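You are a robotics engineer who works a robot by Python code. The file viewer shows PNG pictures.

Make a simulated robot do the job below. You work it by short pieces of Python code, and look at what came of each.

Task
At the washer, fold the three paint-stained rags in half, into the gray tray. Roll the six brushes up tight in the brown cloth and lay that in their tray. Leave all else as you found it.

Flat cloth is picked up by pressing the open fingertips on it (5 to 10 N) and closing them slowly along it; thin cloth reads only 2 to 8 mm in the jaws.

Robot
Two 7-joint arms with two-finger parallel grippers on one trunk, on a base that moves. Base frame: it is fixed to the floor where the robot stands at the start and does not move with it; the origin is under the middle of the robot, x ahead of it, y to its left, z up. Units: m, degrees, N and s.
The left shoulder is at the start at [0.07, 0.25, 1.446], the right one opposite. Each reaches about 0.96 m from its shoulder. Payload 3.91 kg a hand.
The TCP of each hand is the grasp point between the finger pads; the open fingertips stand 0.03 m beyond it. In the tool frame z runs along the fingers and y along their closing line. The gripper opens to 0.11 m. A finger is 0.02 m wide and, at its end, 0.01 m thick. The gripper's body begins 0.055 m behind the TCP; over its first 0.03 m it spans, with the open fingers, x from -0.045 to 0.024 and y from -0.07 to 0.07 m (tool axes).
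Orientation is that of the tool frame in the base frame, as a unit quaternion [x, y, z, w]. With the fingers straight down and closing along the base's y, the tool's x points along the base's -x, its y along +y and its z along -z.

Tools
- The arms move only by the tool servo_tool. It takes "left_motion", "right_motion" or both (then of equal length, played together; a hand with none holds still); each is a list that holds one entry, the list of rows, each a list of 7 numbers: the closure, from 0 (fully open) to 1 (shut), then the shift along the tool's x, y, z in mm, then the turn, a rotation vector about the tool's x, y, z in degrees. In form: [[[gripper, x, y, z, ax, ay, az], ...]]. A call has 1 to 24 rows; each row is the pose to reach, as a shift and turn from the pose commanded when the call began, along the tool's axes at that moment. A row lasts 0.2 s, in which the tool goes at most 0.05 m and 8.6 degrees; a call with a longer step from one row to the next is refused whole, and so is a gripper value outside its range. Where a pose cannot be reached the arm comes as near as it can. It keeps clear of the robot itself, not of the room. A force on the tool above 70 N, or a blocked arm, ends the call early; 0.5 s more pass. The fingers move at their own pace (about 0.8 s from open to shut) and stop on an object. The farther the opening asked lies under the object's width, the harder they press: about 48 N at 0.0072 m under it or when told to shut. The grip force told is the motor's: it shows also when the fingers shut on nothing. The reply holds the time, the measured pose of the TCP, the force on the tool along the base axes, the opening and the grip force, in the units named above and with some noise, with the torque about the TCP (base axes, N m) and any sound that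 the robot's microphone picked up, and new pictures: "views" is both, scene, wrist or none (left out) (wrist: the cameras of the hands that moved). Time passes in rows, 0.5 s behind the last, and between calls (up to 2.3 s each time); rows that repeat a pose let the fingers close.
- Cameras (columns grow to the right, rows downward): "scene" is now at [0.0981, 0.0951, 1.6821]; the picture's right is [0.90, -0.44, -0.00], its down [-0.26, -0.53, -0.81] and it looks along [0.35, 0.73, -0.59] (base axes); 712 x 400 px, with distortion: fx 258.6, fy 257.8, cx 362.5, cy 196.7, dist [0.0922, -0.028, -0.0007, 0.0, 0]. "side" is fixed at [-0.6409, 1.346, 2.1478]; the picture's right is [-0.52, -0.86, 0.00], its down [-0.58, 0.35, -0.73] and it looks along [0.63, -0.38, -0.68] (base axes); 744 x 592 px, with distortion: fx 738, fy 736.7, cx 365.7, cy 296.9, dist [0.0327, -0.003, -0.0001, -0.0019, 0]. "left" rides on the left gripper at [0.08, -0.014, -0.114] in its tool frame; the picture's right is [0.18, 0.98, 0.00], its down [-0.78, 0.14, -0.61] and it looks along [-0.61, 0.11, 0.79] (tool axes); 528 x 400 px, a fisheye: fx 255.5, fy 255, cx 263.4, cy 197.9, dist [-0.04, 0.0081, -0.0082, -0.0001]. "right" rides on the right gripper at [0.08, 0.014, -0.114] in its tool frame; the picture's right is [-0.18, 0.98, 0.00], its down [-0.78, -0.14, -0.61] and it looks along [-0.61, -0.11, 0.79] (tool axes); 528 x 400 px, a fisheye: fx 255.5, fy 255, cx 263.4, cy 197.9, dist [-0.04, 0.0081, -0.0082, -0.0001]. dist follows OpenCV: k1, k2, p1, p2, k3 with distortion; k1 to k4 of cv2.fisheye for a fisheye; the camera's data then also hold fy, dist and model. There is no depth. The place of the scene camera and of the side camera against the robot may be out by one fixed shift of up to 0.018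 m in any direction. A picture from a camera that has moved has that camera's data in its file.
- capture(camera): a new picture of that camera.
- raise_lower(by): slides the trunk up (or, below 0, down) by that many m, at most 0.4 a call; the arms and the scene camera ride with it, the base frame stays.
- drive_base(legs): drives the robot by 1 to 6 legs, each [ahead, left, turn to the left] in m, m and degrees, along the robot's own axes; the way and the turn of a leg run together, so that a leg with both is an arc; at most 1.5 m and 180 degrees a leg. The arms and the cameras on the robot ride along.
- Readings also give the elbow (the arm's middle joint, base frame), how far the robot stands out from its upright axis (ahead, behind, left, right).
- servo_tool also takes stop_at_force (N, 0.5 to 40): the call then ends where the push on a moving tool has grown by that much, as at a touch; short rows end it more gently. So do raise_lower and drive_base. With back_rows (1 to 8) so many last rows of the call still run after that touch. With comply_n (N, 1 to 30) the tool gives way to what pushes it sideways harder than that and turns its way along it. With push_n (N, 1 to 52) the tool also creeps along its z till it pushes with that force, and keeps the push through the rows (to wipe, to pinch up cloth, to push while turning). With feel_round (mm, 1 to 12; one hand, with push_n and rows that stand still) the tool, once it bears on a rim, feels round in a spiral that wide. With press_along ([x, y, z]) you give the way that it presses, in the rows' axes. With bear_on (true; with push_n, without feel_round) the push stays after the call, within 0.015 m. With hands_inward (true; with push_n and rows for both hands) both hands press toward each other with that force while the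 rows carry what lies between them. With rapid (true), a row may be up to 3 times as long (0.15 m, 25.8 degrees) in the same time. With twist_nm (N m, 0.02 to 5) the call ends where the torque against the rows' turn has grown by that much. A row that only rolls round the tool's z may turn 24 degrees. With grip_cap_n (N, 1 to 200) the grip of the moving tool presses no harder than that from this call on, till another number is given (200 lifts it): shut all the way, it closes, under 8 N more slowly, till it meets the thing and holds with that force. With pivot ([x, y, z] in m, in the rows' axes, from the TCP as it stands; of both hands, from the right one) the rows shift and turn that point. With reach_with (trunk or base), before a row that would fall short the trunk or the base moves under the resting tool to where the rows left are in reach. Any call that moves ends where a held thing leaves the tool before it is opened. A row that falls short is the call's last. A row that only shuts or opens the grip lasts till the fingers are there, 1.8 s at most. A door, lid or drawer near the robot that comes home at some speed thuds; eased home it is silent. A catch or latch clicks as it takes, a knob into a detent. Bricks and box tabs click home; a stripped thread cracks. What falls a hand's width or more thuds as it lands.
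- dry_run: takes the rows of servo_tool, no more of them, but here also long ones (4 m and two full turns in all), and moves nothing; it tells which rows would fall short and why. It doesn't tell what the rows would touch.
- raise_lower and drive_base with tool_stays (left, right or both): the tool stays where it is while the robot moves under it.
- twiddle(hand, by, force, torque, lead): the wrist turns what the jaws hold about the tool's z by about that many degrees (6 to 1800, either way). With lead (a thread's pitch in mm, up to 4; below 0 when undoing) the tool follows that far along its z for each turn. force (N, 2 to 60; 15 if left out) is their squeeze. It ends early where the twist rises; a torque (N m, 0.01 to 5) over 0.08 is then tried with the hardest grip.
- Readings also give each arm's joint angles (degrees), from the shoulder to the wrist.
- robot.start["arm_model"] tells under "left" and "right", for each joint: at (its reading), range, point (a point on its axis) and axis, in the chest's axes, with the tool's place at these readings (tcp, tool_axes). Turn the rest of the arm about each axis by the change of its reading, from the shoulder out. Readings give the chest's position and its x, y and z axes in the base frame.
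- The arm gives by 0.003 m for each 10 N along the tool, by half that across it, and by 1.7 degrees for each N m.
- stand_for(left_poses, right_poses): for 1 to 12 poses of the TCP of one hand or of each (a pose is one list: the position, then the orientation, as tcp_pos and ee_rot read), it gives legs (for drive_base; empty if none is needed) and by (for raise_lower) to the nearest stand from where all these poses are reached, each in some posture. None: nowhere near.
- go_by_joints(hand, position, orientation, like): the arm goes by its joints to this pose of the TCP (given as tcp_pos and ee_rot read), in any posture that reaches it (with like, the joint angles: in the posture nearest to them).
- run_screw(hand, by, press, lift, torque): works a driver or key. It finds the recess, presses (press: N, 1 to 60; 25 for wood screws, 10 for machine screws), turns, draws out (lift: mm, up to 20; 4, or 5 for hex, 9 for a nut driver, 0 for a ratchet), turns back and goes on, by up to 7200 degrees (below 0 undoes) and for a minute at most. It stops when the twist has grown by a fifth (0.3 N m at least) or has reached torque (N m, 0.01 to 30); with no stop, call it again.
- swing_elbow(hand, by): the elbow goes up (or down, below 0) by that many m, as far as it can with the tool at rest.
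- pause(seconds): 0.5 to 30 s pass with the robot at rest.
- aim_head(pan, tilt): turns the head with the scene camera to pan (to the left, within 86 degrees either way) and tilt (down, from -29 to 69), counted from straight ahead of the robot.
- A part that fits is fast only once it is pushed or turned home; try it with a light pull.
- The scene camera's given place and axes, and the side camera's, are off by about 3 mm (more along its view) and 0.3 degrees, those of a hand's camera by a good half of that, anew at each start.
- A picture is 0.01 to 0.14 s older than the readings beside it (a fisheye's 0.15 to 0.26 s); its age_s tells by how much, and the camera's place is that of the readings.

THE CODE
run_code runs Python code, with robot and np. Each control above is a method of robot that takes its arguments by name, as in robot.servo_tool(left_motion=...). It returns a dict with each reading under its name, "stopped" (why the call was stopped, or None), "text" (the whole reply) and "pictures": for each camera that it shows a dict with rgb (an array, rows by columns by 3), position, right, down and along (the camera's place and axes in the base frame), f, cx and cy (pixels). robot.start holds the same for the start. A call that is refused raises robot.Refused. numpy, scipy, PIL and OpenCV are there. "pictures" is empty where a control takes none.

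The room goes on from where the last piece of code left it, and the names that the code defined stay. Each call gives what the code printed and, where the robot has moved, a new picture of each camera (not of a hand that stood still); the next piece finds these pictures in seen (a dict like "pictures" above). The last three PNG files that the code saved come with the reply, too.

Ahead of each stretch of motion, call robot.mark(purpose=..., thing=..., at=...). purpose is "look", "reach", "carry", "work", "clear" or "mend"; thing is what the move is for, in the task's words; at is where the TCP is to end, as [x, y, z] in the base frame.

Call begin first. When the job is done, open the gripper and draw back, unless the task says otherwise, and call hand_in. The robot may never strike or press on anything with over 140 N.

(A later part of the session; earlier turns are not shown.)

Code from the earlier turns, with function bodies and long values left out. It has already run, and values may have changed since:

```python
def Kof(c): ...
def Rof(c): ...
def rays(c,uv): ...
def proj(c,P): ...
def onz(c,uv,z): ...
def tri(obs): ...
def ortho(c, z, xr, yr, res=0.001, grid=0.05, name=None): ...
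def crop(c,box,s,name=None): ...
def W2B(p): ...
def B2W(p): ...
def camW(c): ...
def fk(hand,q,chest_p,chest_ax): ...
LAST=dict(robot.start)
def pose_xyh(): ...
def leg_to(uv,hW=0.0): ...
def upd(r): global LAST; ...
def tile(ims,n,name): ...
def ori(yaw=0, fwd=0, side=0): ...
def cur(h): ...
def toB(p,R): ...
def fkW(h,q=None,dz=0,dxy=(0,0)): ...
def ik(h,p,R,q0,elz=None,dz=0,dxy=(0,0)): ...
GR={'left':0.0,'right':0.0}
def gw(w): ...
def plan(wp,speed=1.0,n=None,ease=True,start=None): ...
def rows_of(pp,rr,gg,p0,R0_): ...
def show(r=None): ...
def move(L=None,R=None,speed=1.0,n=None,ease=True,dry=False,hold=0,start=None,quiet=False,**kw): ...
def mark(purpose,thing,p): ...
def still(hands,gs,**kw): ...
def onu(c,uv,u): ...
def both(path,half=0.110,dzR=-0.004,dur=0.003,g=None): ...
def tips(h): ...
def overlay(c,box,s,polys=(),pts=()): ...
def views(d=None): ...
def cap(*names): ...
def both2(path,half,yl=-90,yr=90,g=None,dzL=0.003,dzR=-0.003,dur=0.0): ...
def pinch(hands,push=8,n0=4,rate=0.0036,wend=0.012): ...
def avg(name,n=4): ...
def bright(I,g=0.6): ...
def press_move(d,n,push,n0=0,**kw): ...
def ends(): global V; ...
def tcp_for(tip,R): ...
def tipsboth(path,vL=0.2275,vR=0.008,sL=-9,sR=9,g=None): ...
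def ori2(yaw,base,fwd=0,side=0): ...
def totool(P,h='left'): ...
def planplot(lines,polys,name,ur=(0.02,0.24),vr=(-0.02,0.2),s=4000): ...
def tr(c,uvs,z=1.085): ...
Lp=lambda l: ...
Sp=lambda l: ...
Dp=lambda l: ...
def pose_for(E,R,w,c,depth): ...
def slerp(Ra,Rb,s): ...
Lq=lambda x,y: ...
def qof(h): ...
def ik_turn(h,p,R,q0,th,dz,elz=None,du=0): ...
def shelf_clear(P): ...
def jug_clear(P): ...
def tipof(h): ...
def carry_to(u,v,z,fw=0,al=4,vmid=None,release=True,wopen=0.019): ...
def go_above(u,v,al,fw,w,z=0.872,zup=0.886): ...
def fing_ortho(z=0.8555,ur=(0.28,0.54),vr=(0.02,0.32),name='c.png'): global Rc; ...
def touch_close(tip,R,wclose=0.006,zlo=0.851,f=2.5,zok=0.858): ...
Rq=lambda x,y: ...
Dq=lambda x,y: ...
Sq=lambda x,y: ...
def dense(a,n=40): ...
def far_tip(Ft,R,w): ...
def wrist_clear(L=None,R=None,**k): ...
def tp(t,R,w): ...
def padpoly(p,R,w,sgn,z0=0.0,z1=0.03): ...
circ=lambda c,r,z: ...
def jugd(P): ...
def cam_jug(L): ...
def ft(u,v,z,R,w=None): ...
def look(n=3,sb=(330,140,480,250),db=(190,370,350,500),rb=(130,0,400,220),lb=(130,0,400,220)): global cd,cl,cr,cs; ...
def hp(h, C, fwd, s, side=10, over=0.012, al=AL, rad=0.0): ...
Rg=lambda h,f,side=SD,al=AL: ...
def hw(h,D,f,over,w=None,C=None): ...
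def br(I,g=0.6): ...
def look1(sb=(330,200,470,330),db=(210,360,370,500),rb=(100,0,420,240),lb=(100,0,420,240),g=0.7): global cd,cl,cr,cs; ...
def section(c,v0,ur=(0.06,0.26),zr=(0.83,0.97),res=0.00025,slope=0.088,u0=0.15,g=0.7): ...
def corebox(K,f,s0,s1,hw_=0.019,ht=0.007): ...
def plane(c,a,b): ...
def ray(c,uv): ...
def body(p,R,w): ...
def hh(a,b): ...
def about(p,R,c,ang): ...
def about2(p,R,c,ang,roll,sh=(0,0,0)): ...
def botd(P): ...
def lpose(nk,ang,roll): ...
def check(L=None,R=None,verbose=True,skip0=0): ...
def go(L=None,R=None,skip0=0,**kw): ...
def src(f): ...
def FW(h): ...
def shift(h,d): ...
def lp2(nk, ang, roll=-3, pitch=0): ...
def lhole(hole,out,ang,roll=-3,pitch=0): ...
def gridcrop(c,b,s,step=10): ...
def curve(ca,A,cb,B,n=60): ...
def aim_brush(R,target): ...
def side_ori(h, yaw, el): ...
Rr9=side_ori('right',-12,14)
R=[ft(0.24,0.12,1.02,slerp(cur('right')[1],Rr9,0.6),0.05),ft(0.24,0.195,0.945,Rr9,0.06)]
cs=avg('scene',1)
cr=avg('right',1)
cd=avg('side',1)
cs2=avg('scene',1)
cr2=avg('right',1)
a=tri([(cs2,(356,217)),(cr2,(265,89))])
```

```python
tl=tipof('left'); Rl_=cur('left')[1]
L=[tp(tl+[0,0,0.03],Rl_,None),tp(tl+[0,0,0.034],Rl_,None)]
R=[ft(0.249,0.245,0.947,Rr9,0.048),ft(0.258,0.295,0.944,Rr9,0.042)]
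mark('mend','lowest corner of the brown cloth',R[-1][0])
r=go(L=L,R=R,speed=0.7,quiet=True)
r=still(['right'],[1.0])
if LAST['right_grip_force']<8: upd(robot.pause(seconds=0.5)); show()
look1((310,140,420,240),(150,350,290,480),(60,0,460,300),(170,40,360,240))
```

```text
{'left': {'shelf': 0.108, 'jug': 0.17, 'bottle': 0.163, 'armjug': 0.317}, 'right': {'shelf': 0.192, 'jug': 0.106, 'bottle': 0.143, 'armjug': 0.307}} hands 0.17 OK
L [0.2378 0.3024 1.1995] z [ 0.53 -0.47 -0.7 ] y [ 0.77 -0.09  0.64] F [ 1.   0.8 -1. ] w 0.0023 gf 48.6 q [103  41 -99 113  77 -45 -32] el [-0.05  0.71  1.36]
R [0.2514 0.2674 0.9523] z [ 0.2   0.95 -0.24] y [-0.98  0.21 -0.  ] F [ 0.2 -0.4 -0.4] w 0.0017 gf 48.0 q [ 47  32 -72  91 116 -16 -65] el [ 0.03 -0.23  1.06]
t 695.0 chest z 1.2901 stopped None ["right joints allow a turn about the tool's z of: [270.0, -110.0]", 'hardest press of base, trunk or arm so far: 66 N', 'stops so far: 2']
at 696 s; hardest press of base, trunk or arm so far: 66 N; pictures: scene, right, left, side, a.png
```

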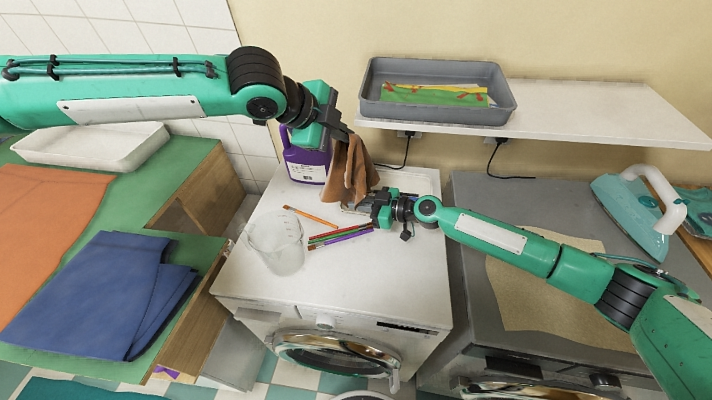

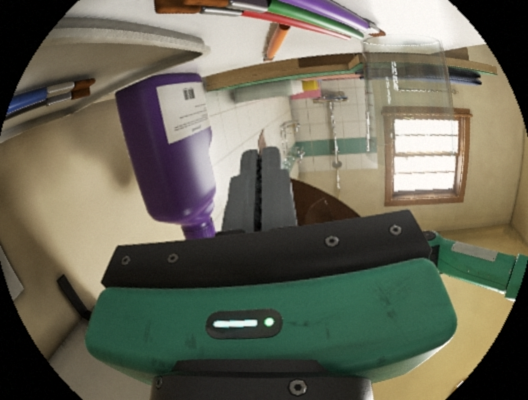

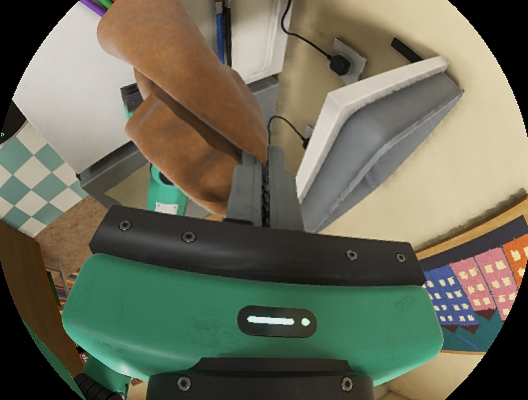

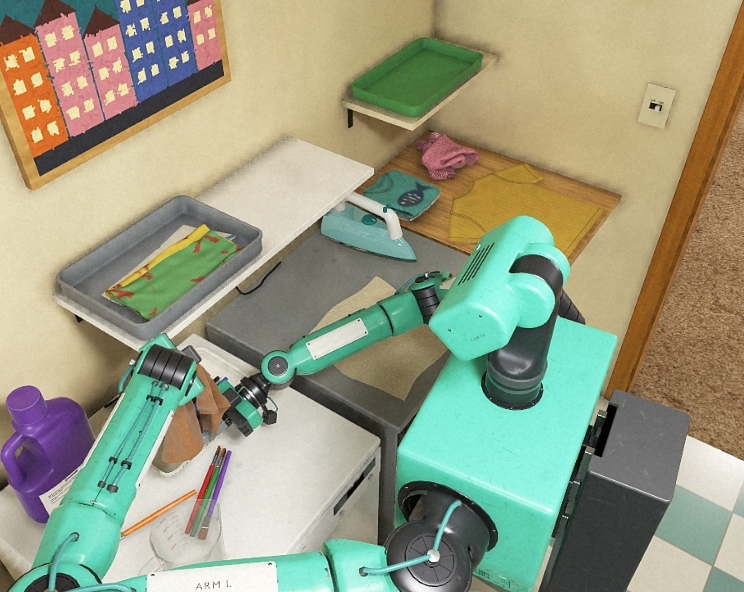

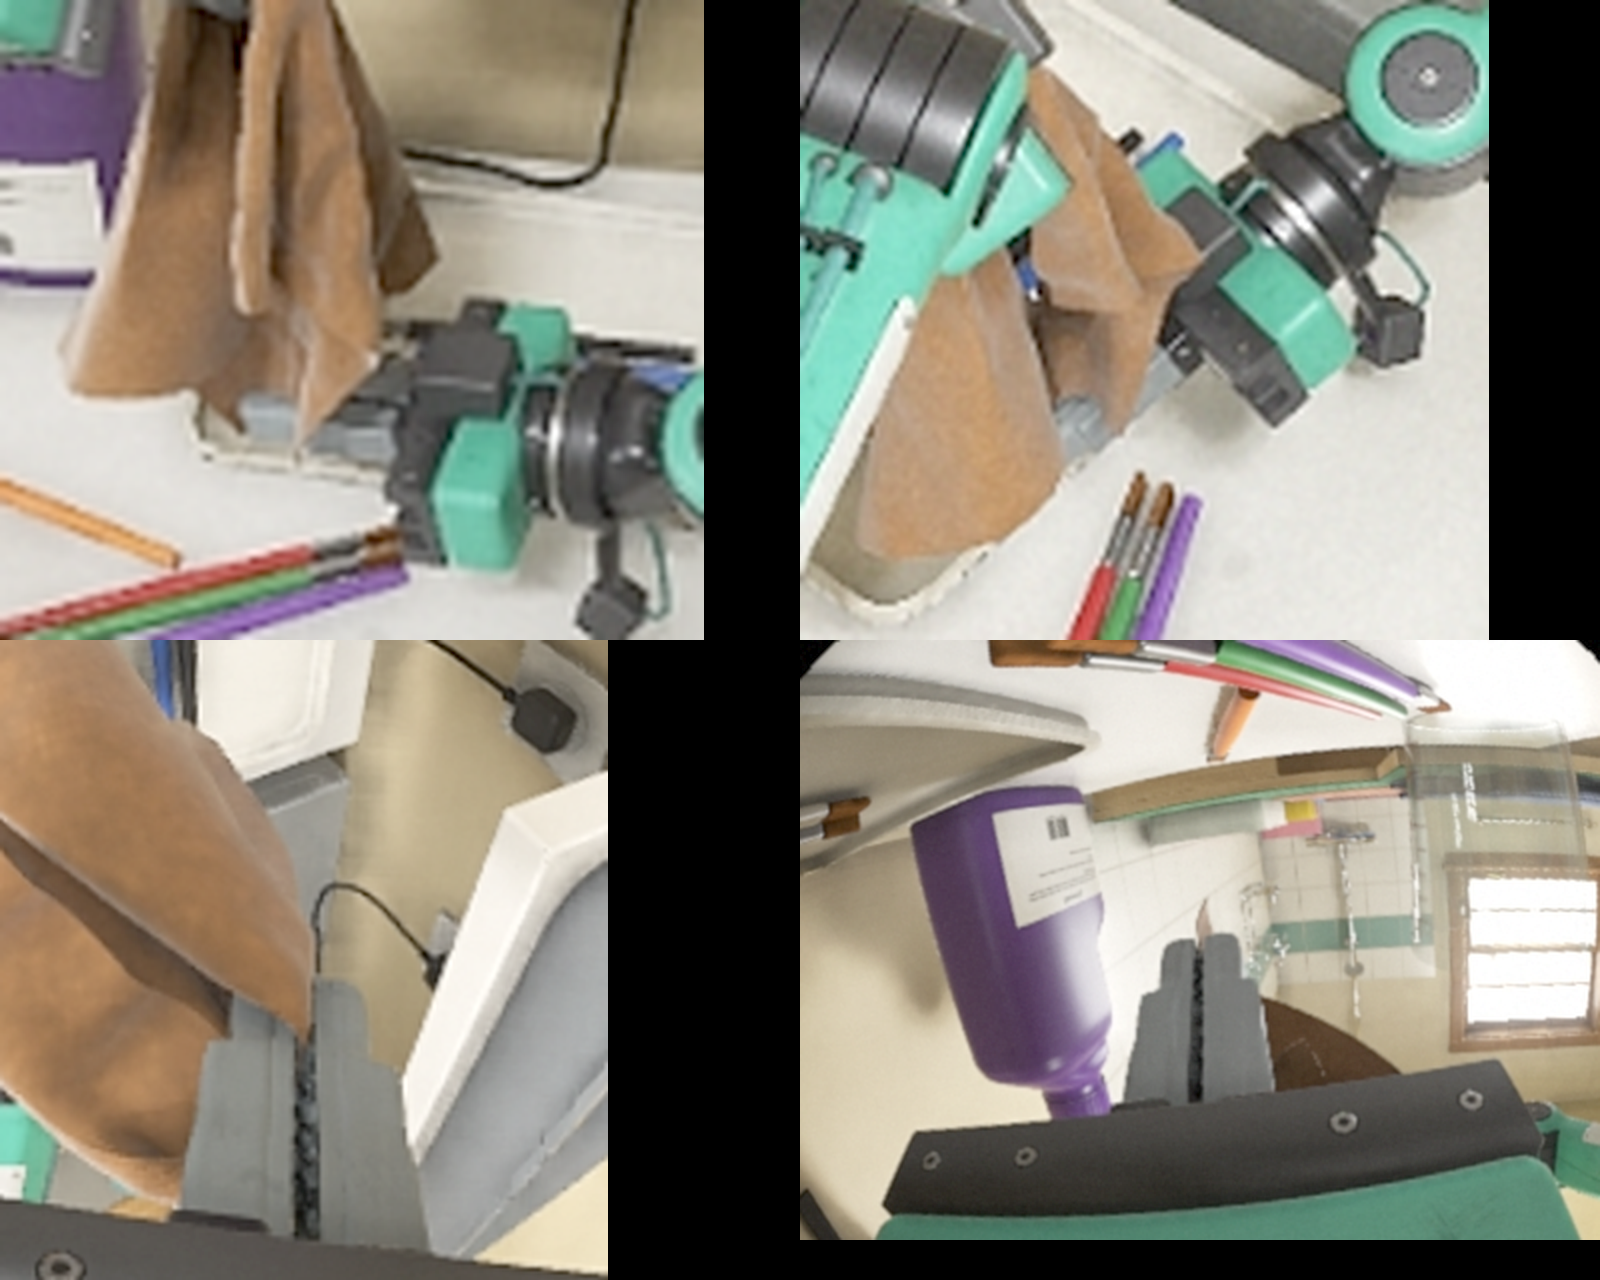

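```python
Rr10=ori2(0,90,10,35); Rl10=ori2(-6,-90,25,-35)
L=[tp((0.24,0.28,1.175),Rl_,None),tp((0.2,0.265,1.16),slerp(Rl_,Rl10,0.5),None),tp((0.165,0.225,1.12),Rl10,None)]
R=[ft(0.235,0.21,0.985,slerp(Rr9,Rr10,0.15)),ft(0.19,0.11,1.1,slerp(Rr9,Rr10,0.55)),ft(0.15,0.09,1.25,Rr10)]
ok=check(L,R)
with __import__('contextlib').redirect_stdout(__import__('io').StringIO()): r=move(L=L,R=R,dry=True)
print(r['text'])
if ok and 'every row' in r['text']:
    mark('mend','brown cloth, spread again',R[-1][0])
    r=go(L=L,R=R,speed=0.8)
    look1((270,60,520,300),(130,250,400,540),(60,0,460,300),(100,0,500,300))
```

```text
{'left': {'shelf': 0.112, 'jug': 0.152, 'bottle': 0.171, 'armjug': 0.287}, 'right': {'shelf': 0.122, 'jug': 0.135, 'bottle': 0.176, 'armjug': 0.321}} hands 0.138 OK
every row is in reach
{'left': {'shelf': 0.112, 'jug': 0.152, 'bottle': 0.171, 'armjug': 0.287}, 'right': {'shelf': 0.122, 'jug': 0.135, 'bottle': 0.176, 'armjug': 0.321}} hands 0.138 OK
L [0.1568 0.2418 1.1426] z [ 0.29 -0.61 -0.74] y [ 0.9  -0.09  0.42] F [ 1.1 -0.9  1.5] w 0.0023 gf 48.2 q [ 98  39 -99 119  86 -41 -28] el [-0.04  0.7   1.33]
R [0.1466 0.0717 1.2734] z [ 0.14  0.58 -0.81] y [-0.98 -0.   -0.17] F [ 0.1  1.4 -2.7] w 0.0017 gf 48.5 q [102  60 -79 124 108 -67 -19] el [ 0.   -0.38  1.34]
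t 699.7 chest z 1.2894 stopped None ["left joints allow a turn about the tool's z of: [140.0, -200.0]", "right joints allow a turn about the tool's z of: [190.0, -150.0]", 'hardest press of base, trunk or arm so far: 66 N', 'stops so far: 2']
at 700 s; hardest press of base, trunk or arm so far: 66 N; pictures: scene, right, left, side, a.png
```

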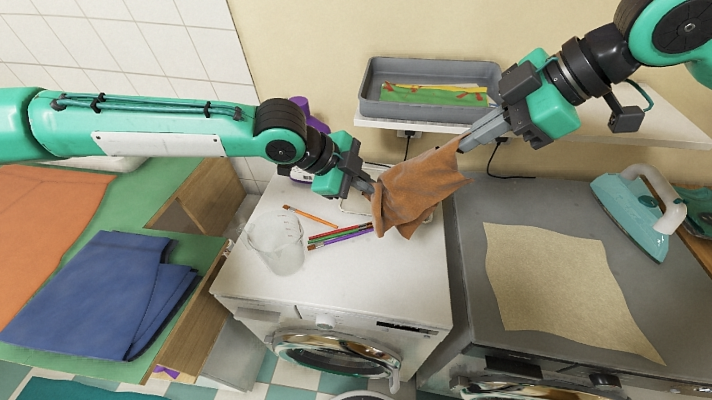

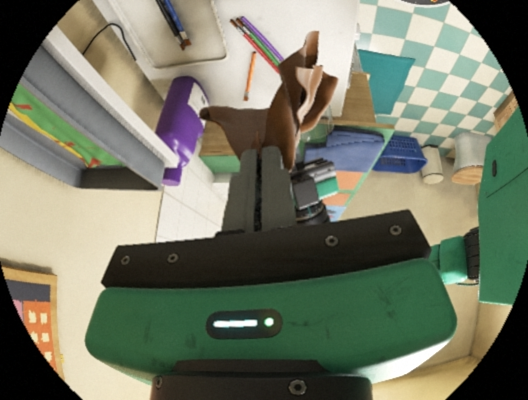

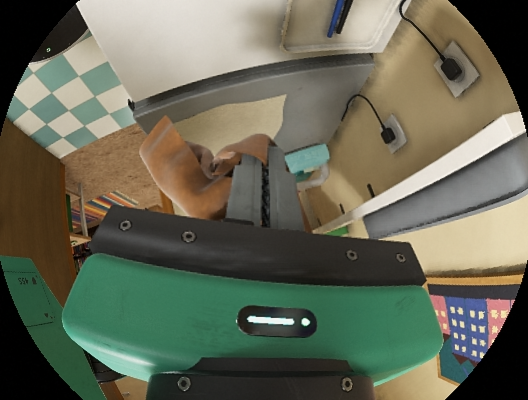

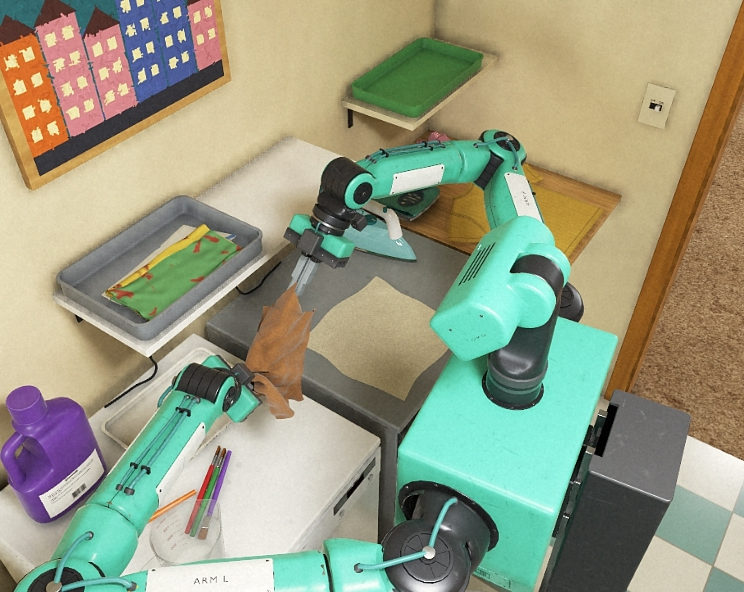

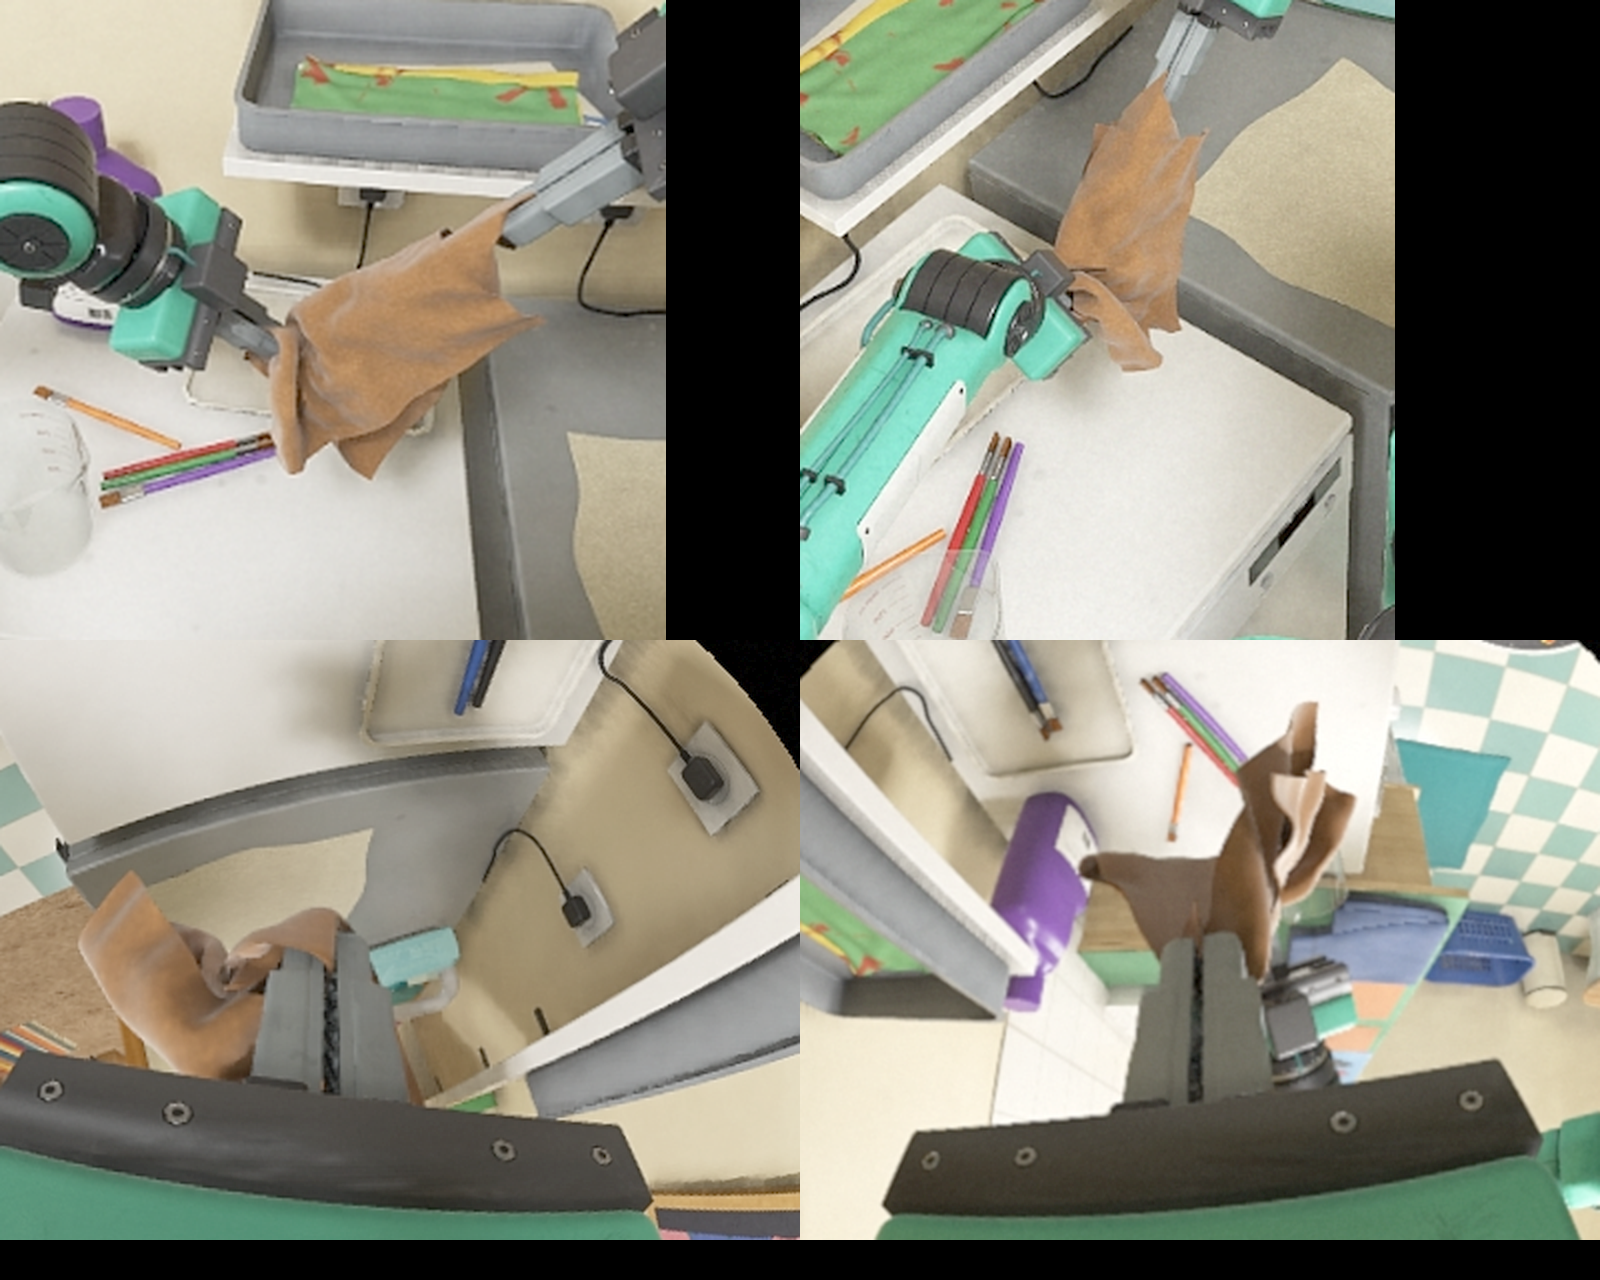

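```python
mark('clear','brown cloth',(0.22,0.33,1.0))
r=still(['left'],[gw(0.045)])
Rl11=ori2(10,-90,0,-6)
r=go(L=[tp((0.18,0.265,1.12),Rl10,0.05),tp((0.225,0.3,1.03),slerp(Rl10,Rl11,0.7),0.055)],speed=0.9)
look1((330,90,520,320),(160,250,380,520),(60,0,460,300),(100,0,500,300))
```

```text
L [0.1568 0.243  1.1418] z [ 0.29 -0.61 -0.74] y [ 0.9  -0.09  0.42] F [1.3 0.2 0.1] w 0.0447 gf 0.1 q [ 97  39 -99 119  86 -41 -29] el [-0.04  0.7   1.33]
R [0.1467 0.0712 1.2736] z [ 0.14  0.58 -0.8 ] y [-0.98 -0.   -0.18] F [-0.2  0.2 -1.1] w 0.0017 gf 48.7 q [101  60 -79 124 108 -67 -19] el [ 0.   -0.38  1.34]
t 701.3 chest z 1.2895 stopped None ["left joints allow a turn about the tool's z of: [140.0, -200.0]", 'hardest press of base, trunk or arm so far: 66 N', 'stops so far: 2']
{'left': {'shelf': 0.098, 'jug': 0.081, 'bottle': 0.122, 'armjug': 0.246}} hands 0.172 OK
L [0.2216 0.3078 1.0592] z [ 0.13 -0.25 -0.96] y [0.99 0.07 0.12] F [ 0.8  0.2 -0.5] w 0.0536 gf 0.1 q [  98   31 -108  101   95  -59  -27] el [-0.    0.66  1.33]
R [0.1464 0.071  1.2736] z [ 0.14  0.58 -0.8 ] y [-0.98 -0.   -0.18] F [ 0.1 -0.3 -0.3] w 0.0017 gf 47.8 q [102  60 -79 125 108 -67 -19] el [ 0.   -0.38  1.34]
t 703.5 chest z 1.2892 stopped None ["left joints allow a turn about the tool's z of: [140.0, -200.0]", 'hardest press of base, trunk or arm so far: 66 N', 'stops so far: 2']
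at 704 s; hardest press of base, trunk or arm so far: 66 N; pictures: scene, left, side, a.png
```

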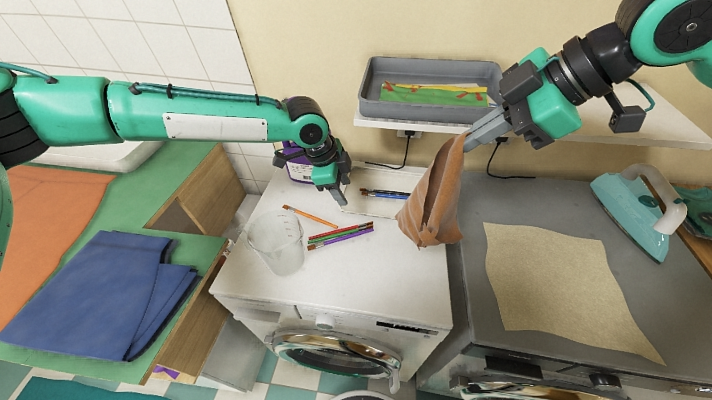

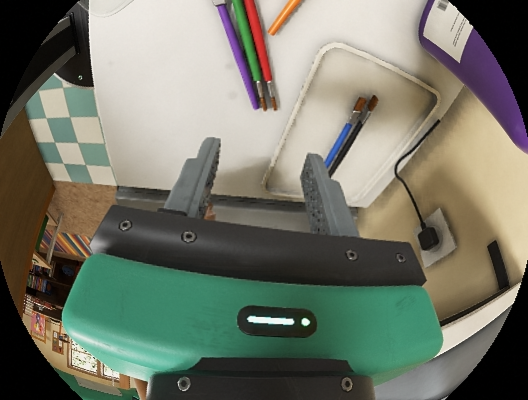

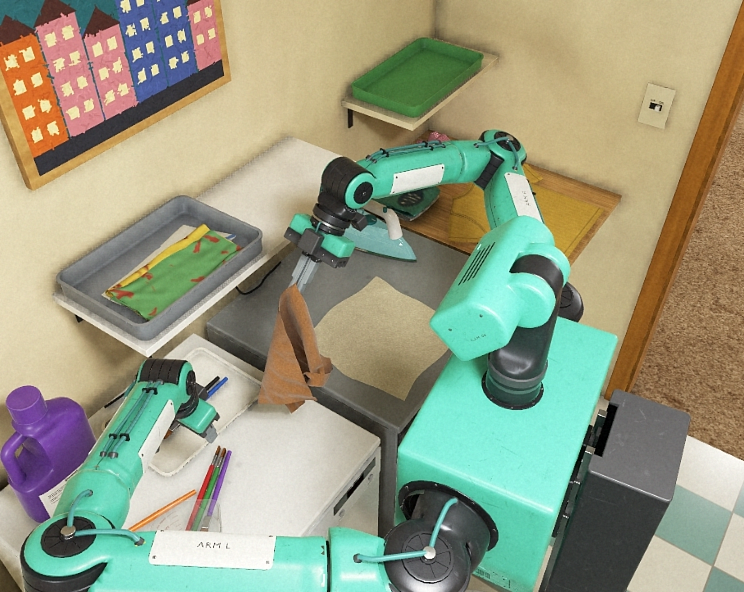

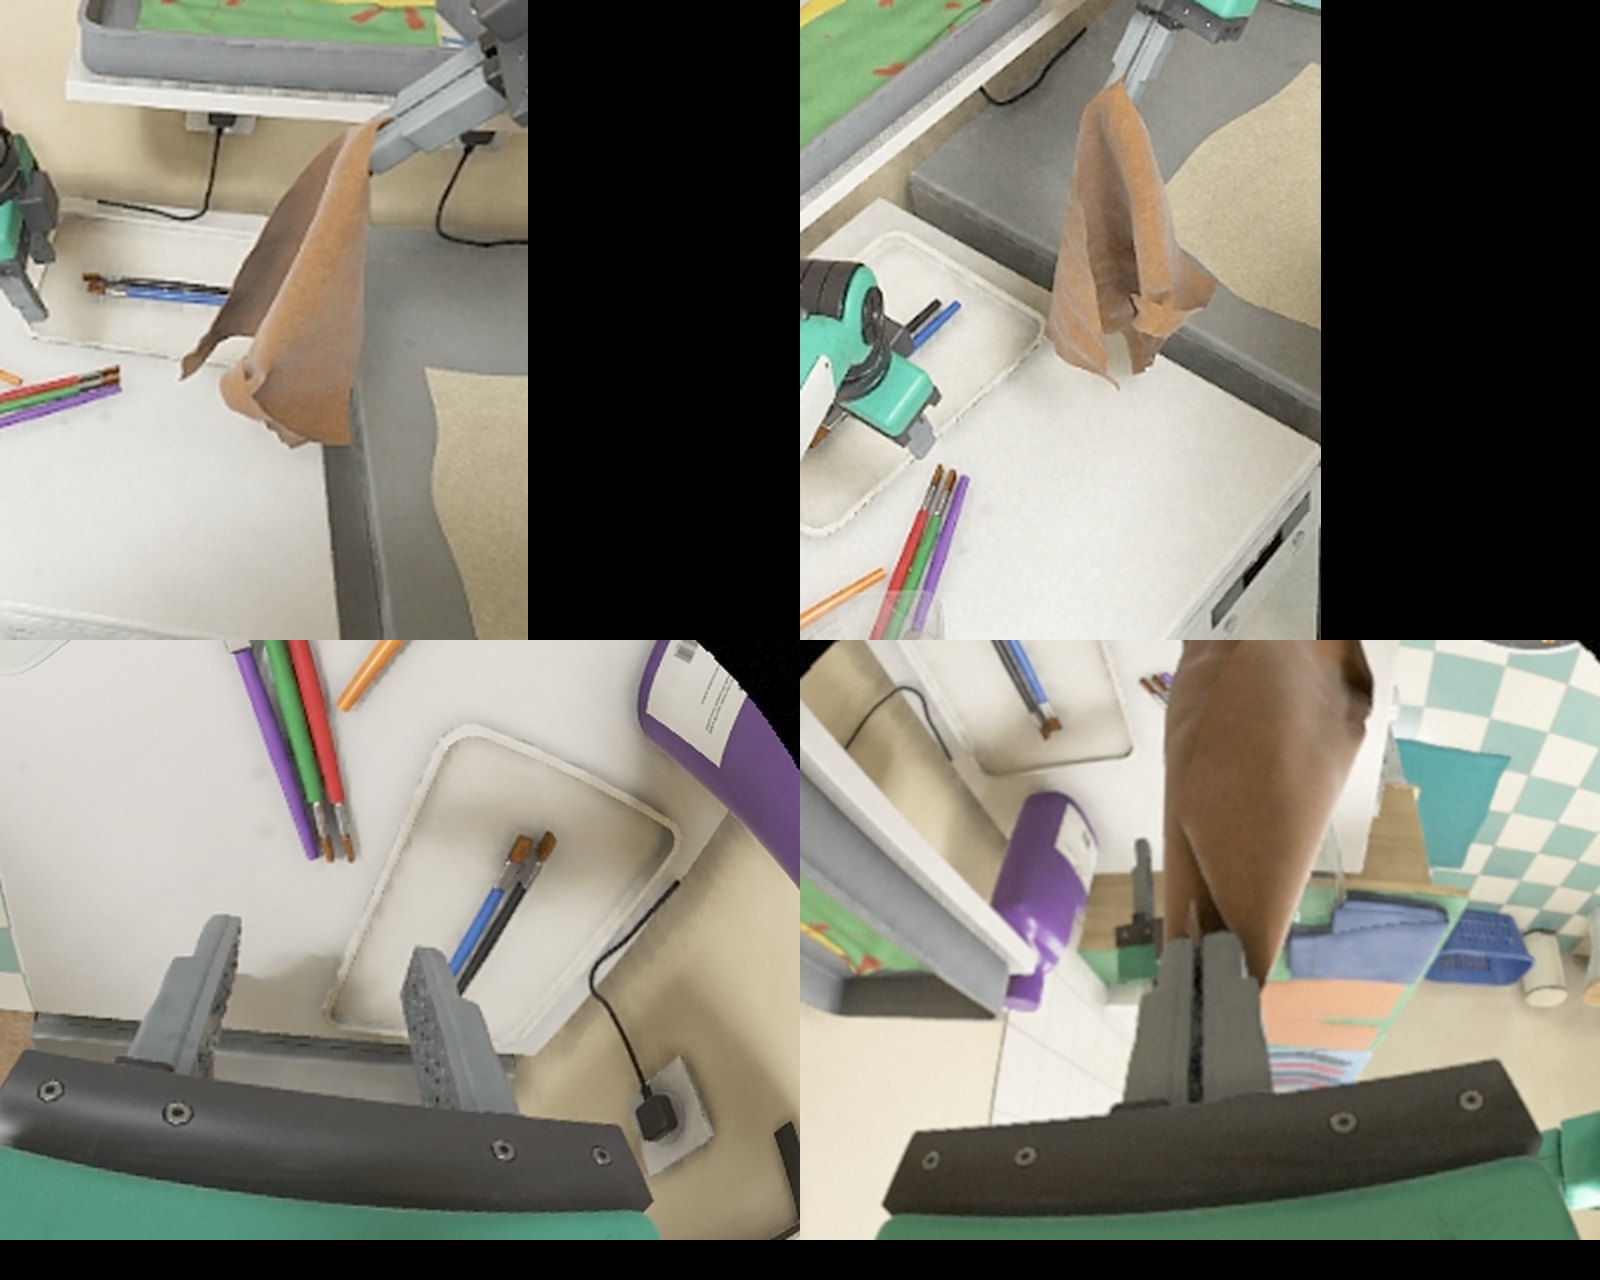

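```python
cs=avg('scene',1); cd=avg('side',1); cl=avg('left',2); cr=avg('right',1)
o1=br(ortho(cs,0.859,(0.12,0.42),(0.15,0.58),0.0005,0.05),0.7); o3=br(ortho(cl,0.859,(0.12,0.42),(0.15,0.58),0.0005,0.05),0.7)
tile([o1,o3,gridcrop(cs,(380,150,480,265),6),gridcrop(cd,(240,310,350,425),6)],2,'a.png')
```

```text
at 707 s; hardest press of base, trunk or arm so far: 66 N; pictures: a.png
```

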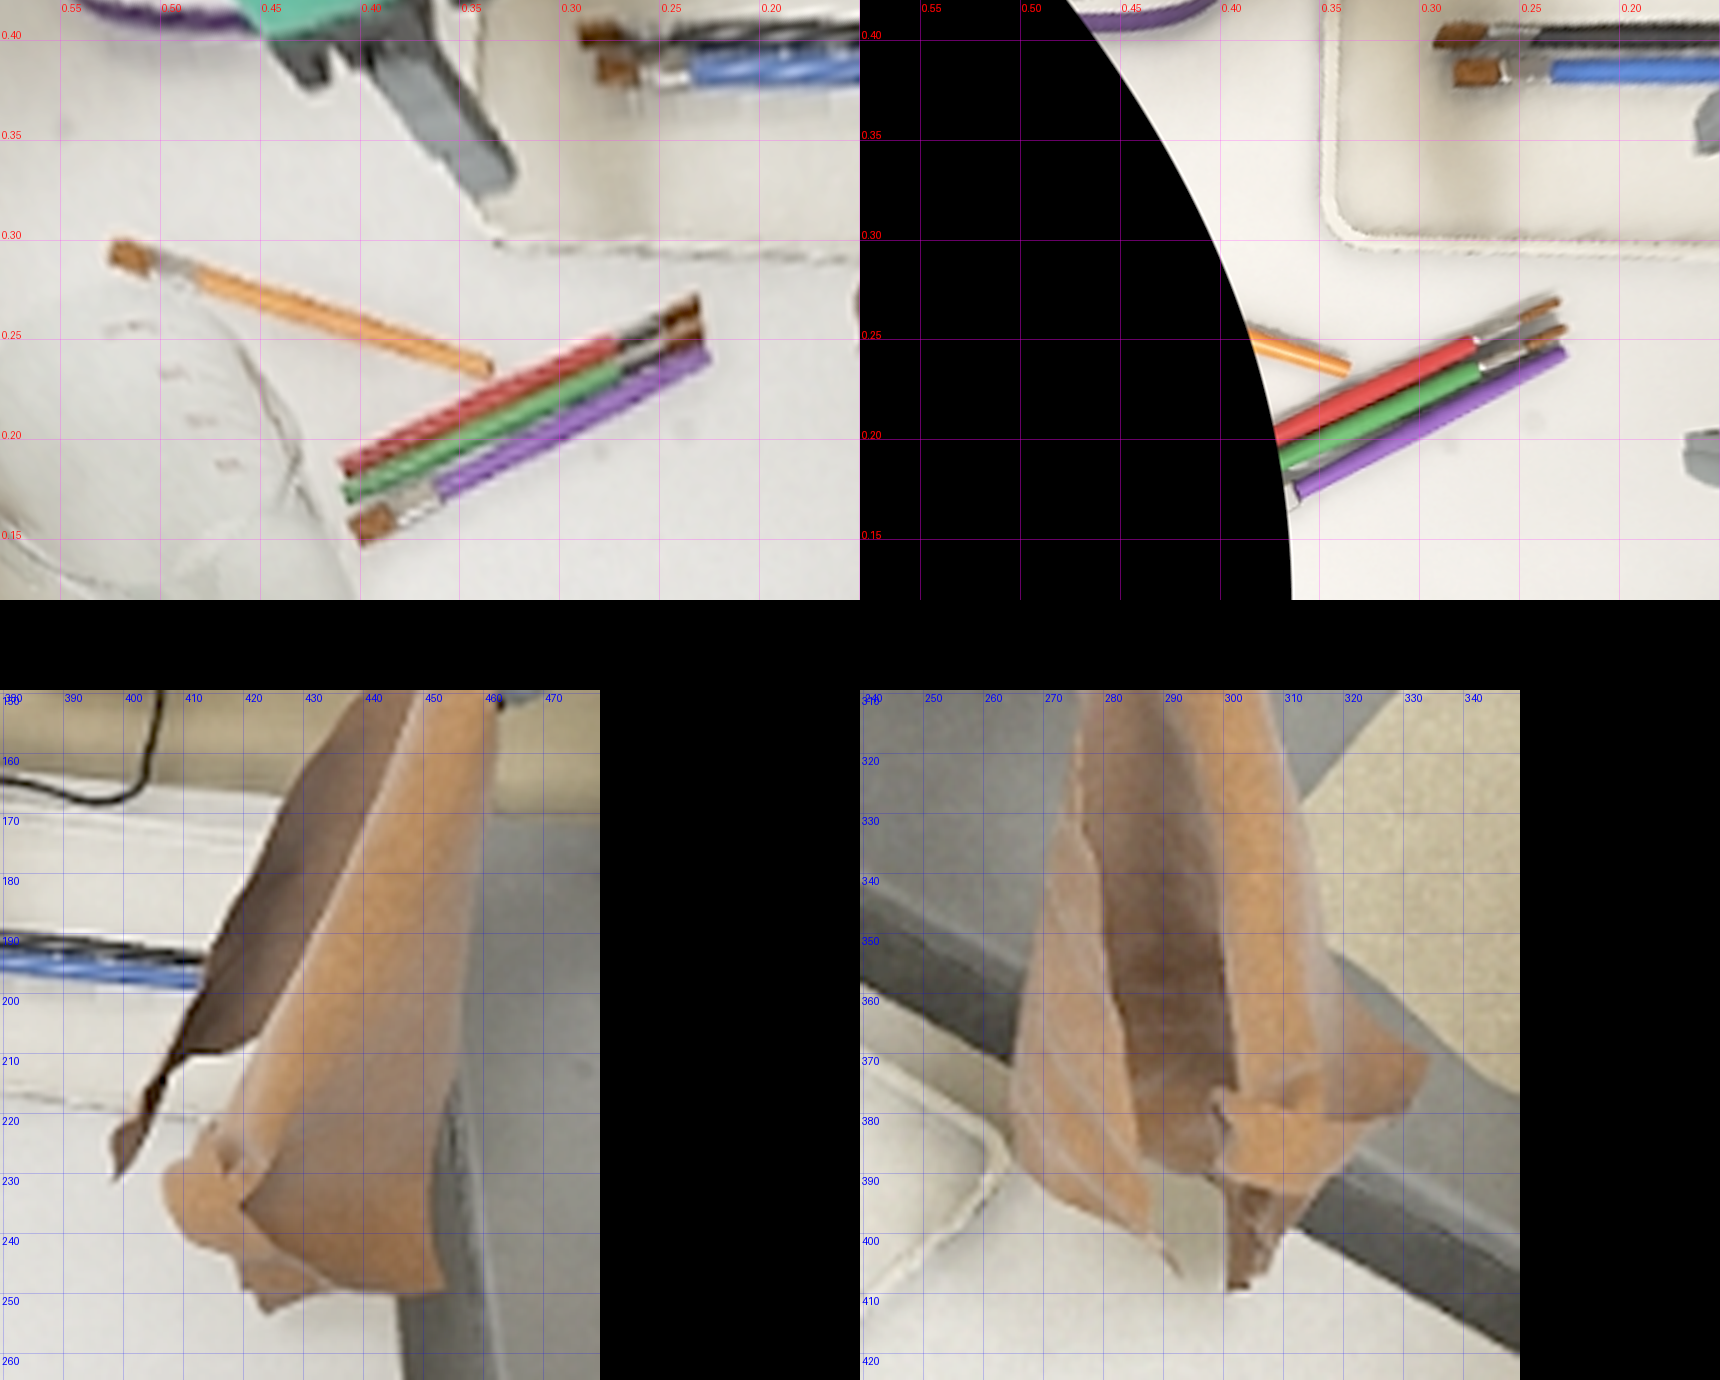

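```python
for yaw,sd in ((22,12),(22,6),(18,8)):
    Rg3=ori2(yaw,-90,0,sd); print(yaw,sd,end=' '); check([tp((0.228,0.288,0.93),Rg3,0.056),tp((0.228,0.289,0.856),Rg3,0.056)],None)
```

```text
22 12 {'left': {'shelf': 0.086, 'jug': 0.044, 'bottle': 0.122, 'armjug': 0.171}} hands 0.149 OK
22 6 {'left': {'shelf': 0.09, 'jug': 0.026, 'bottle': 0.122, 'armjug': 0.155}} hands 0.162 OK
18 8 {'left': {'shelf': 0.089, 'jug': 0.033, 'bottle': 0.122, 'armjug': 0.156}} hands 0.158 OK
at 707 s; hardest press of base, trunk or arm so far: 66 N; pictures: none, as the robot has not moved
```

```python
Rg3=ori2(23,-90,0,6)
L=[tp((0.228,0.288,0.92),Rg3,0.056),tp((0.228,0.289,0.8565),Rg3,0.056)]
mark('mend','three brushes, moved off the cloth\'s place',L[-1][0])
r=go(L=L,speed=0.8,quiet=True)
r=still(['left'],[gw(0.046),gw(0.038),1.0],grip_cap_n=25)
if LAST['left_grip_force']<12: upd(robot.pause(seconds=0.5)); show()
look1((280,170,420,270),(130,400,280,550),(130,0,420,240),(100,0,500,300))
```

```text
{'left': {'shelf': 0.09, 'jug': 0.026, 'bottle': 0.122, 'armjug': 0.155}} hands 0.167 OK
L [0.2294 0.2856 0.8864] z [-0.04  0.1  -0.99] y [0.92 0.39 0.  ] F [ 0.2 -0.2 -0.4] w 0.0351 gf 22.3 q [  87   12 -119   80   91  -66   -6] el [0.06 0.54 1.26]
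R [0.1464 0.0709 1.2736] z [ 0.14  0.58 -0.8 ] y [-0.98 -0.   -0.18] F [ 0.  -0.4 -0.6] w 0.0017 gf 48.1 q [101  61 -79 125 107 -67 -19] el [ 0.   -0.38  1.34]
t 715.8 chest z 1.2916 stopped None ["left joints allow a turn about the tool's z of: [160.0, -180.0]", 'hardest press of base, trunk or arm so far: 66 N', 'stops so far: 2']
at 717 s; hardest press of base, trunk or arm so far: 66 N; pictures: scene, left, side, a.png
```

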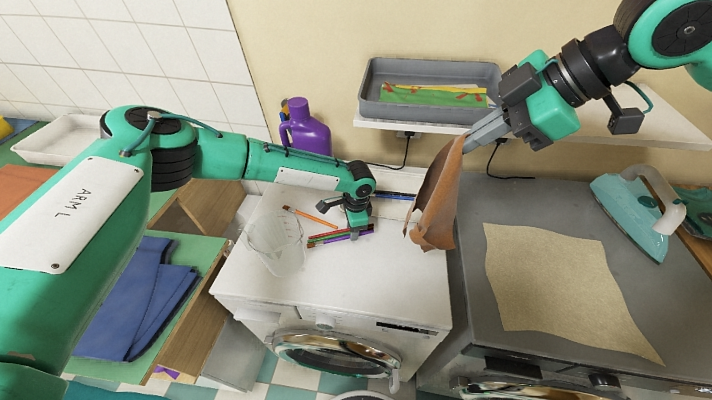

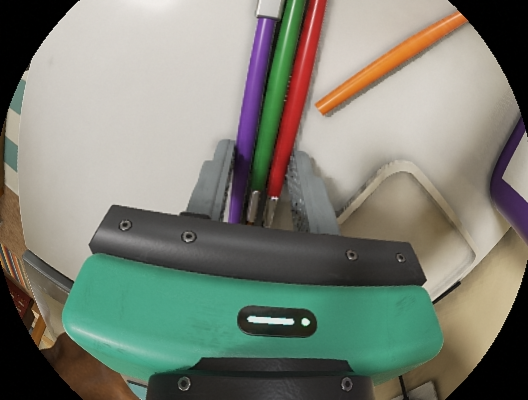

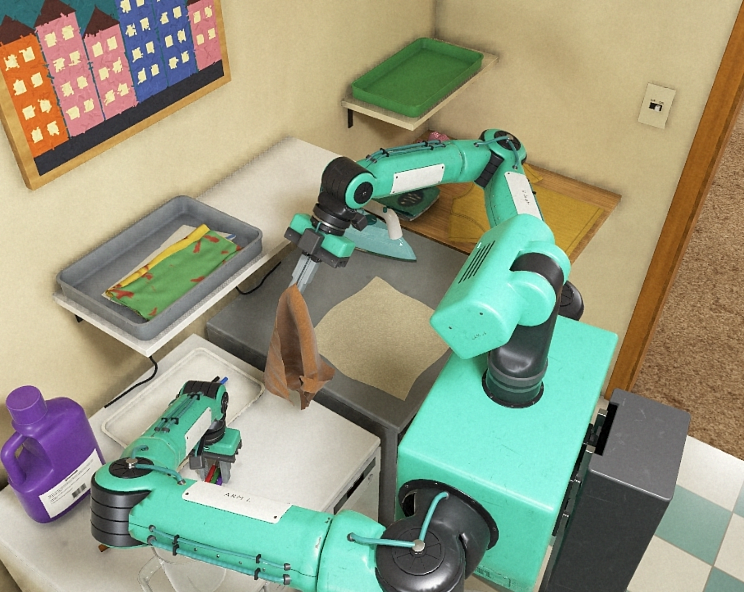

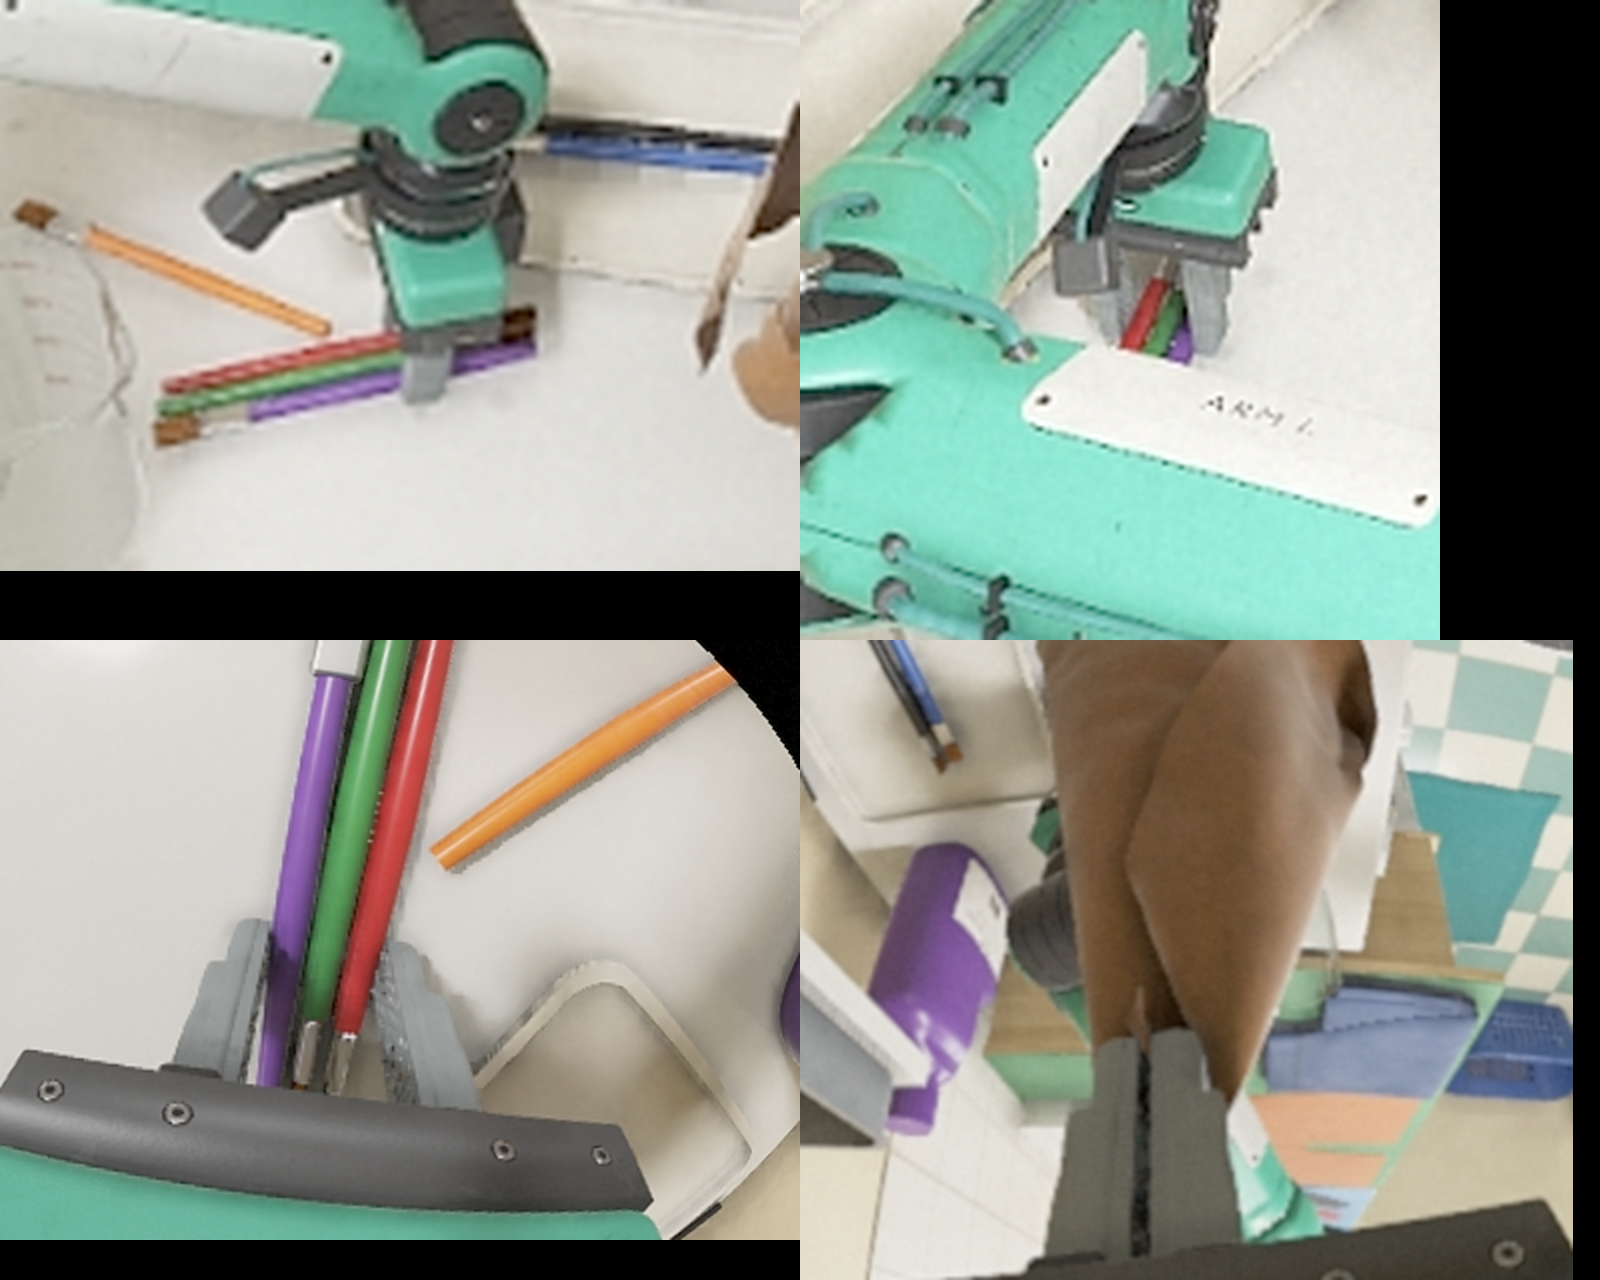

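```python
Rp=ori2(-16.7,-90,0,6)
L=[tp((0.232,0.29,0.882),ori2(20,-90,0,6),None),tp((0.268,0.345,0.886),ori2(0,-90,0,6),None),tp((0.2916,0.3924,0.876),Rp,None),tp((0.2916,0.3924,0.857),Rp,None)]
mark('mend','three brushes, moved off the cloth\'s place',L[-1][0])
r=go(L=L,speed=0.7)
look1((260,170,400,270),(80,420,250,570),(130,0,420,240),(100,0,500,300))
```

```text
{'left': {'shelf': 0.084, 'jug': 0.039, 'bottle': 0.036, 'armjug': 0.118}} hands 0.195 OK
L [0.2908 0.3891 0.8868] z [ 0.03  0.1  -0.99] y [ 0.96 -0.29 -0.  ] F [0.6 0.1 0.2] w 0.0351 gf 22.4 q [  87   19 -119   73   90  -64  -58] el [0.04 0.59 1.26]
R [0.1461 0.0712 1.2738] z [ 0.14  0.58 -0.8 ] y [-0.98 -0.   -0.18] F [-0.2 -0.4 -0.7] w 0.0017 gf 48.3 q [101  60 -79 125 108 -67 -19] el [ 0.   -0.38  1.34]
t 719.4 chest z 1.2896 stopped None ["left joints allow a turn about the tool's z of: [110.0, -230.0]", 'hardest press of base, trunk or arm so far: 66 N', 'stops so far: 2']
at 720 s; hardest press of base, trunk or arm so far: 66 N; pictures: scene, left, side, a.png
```

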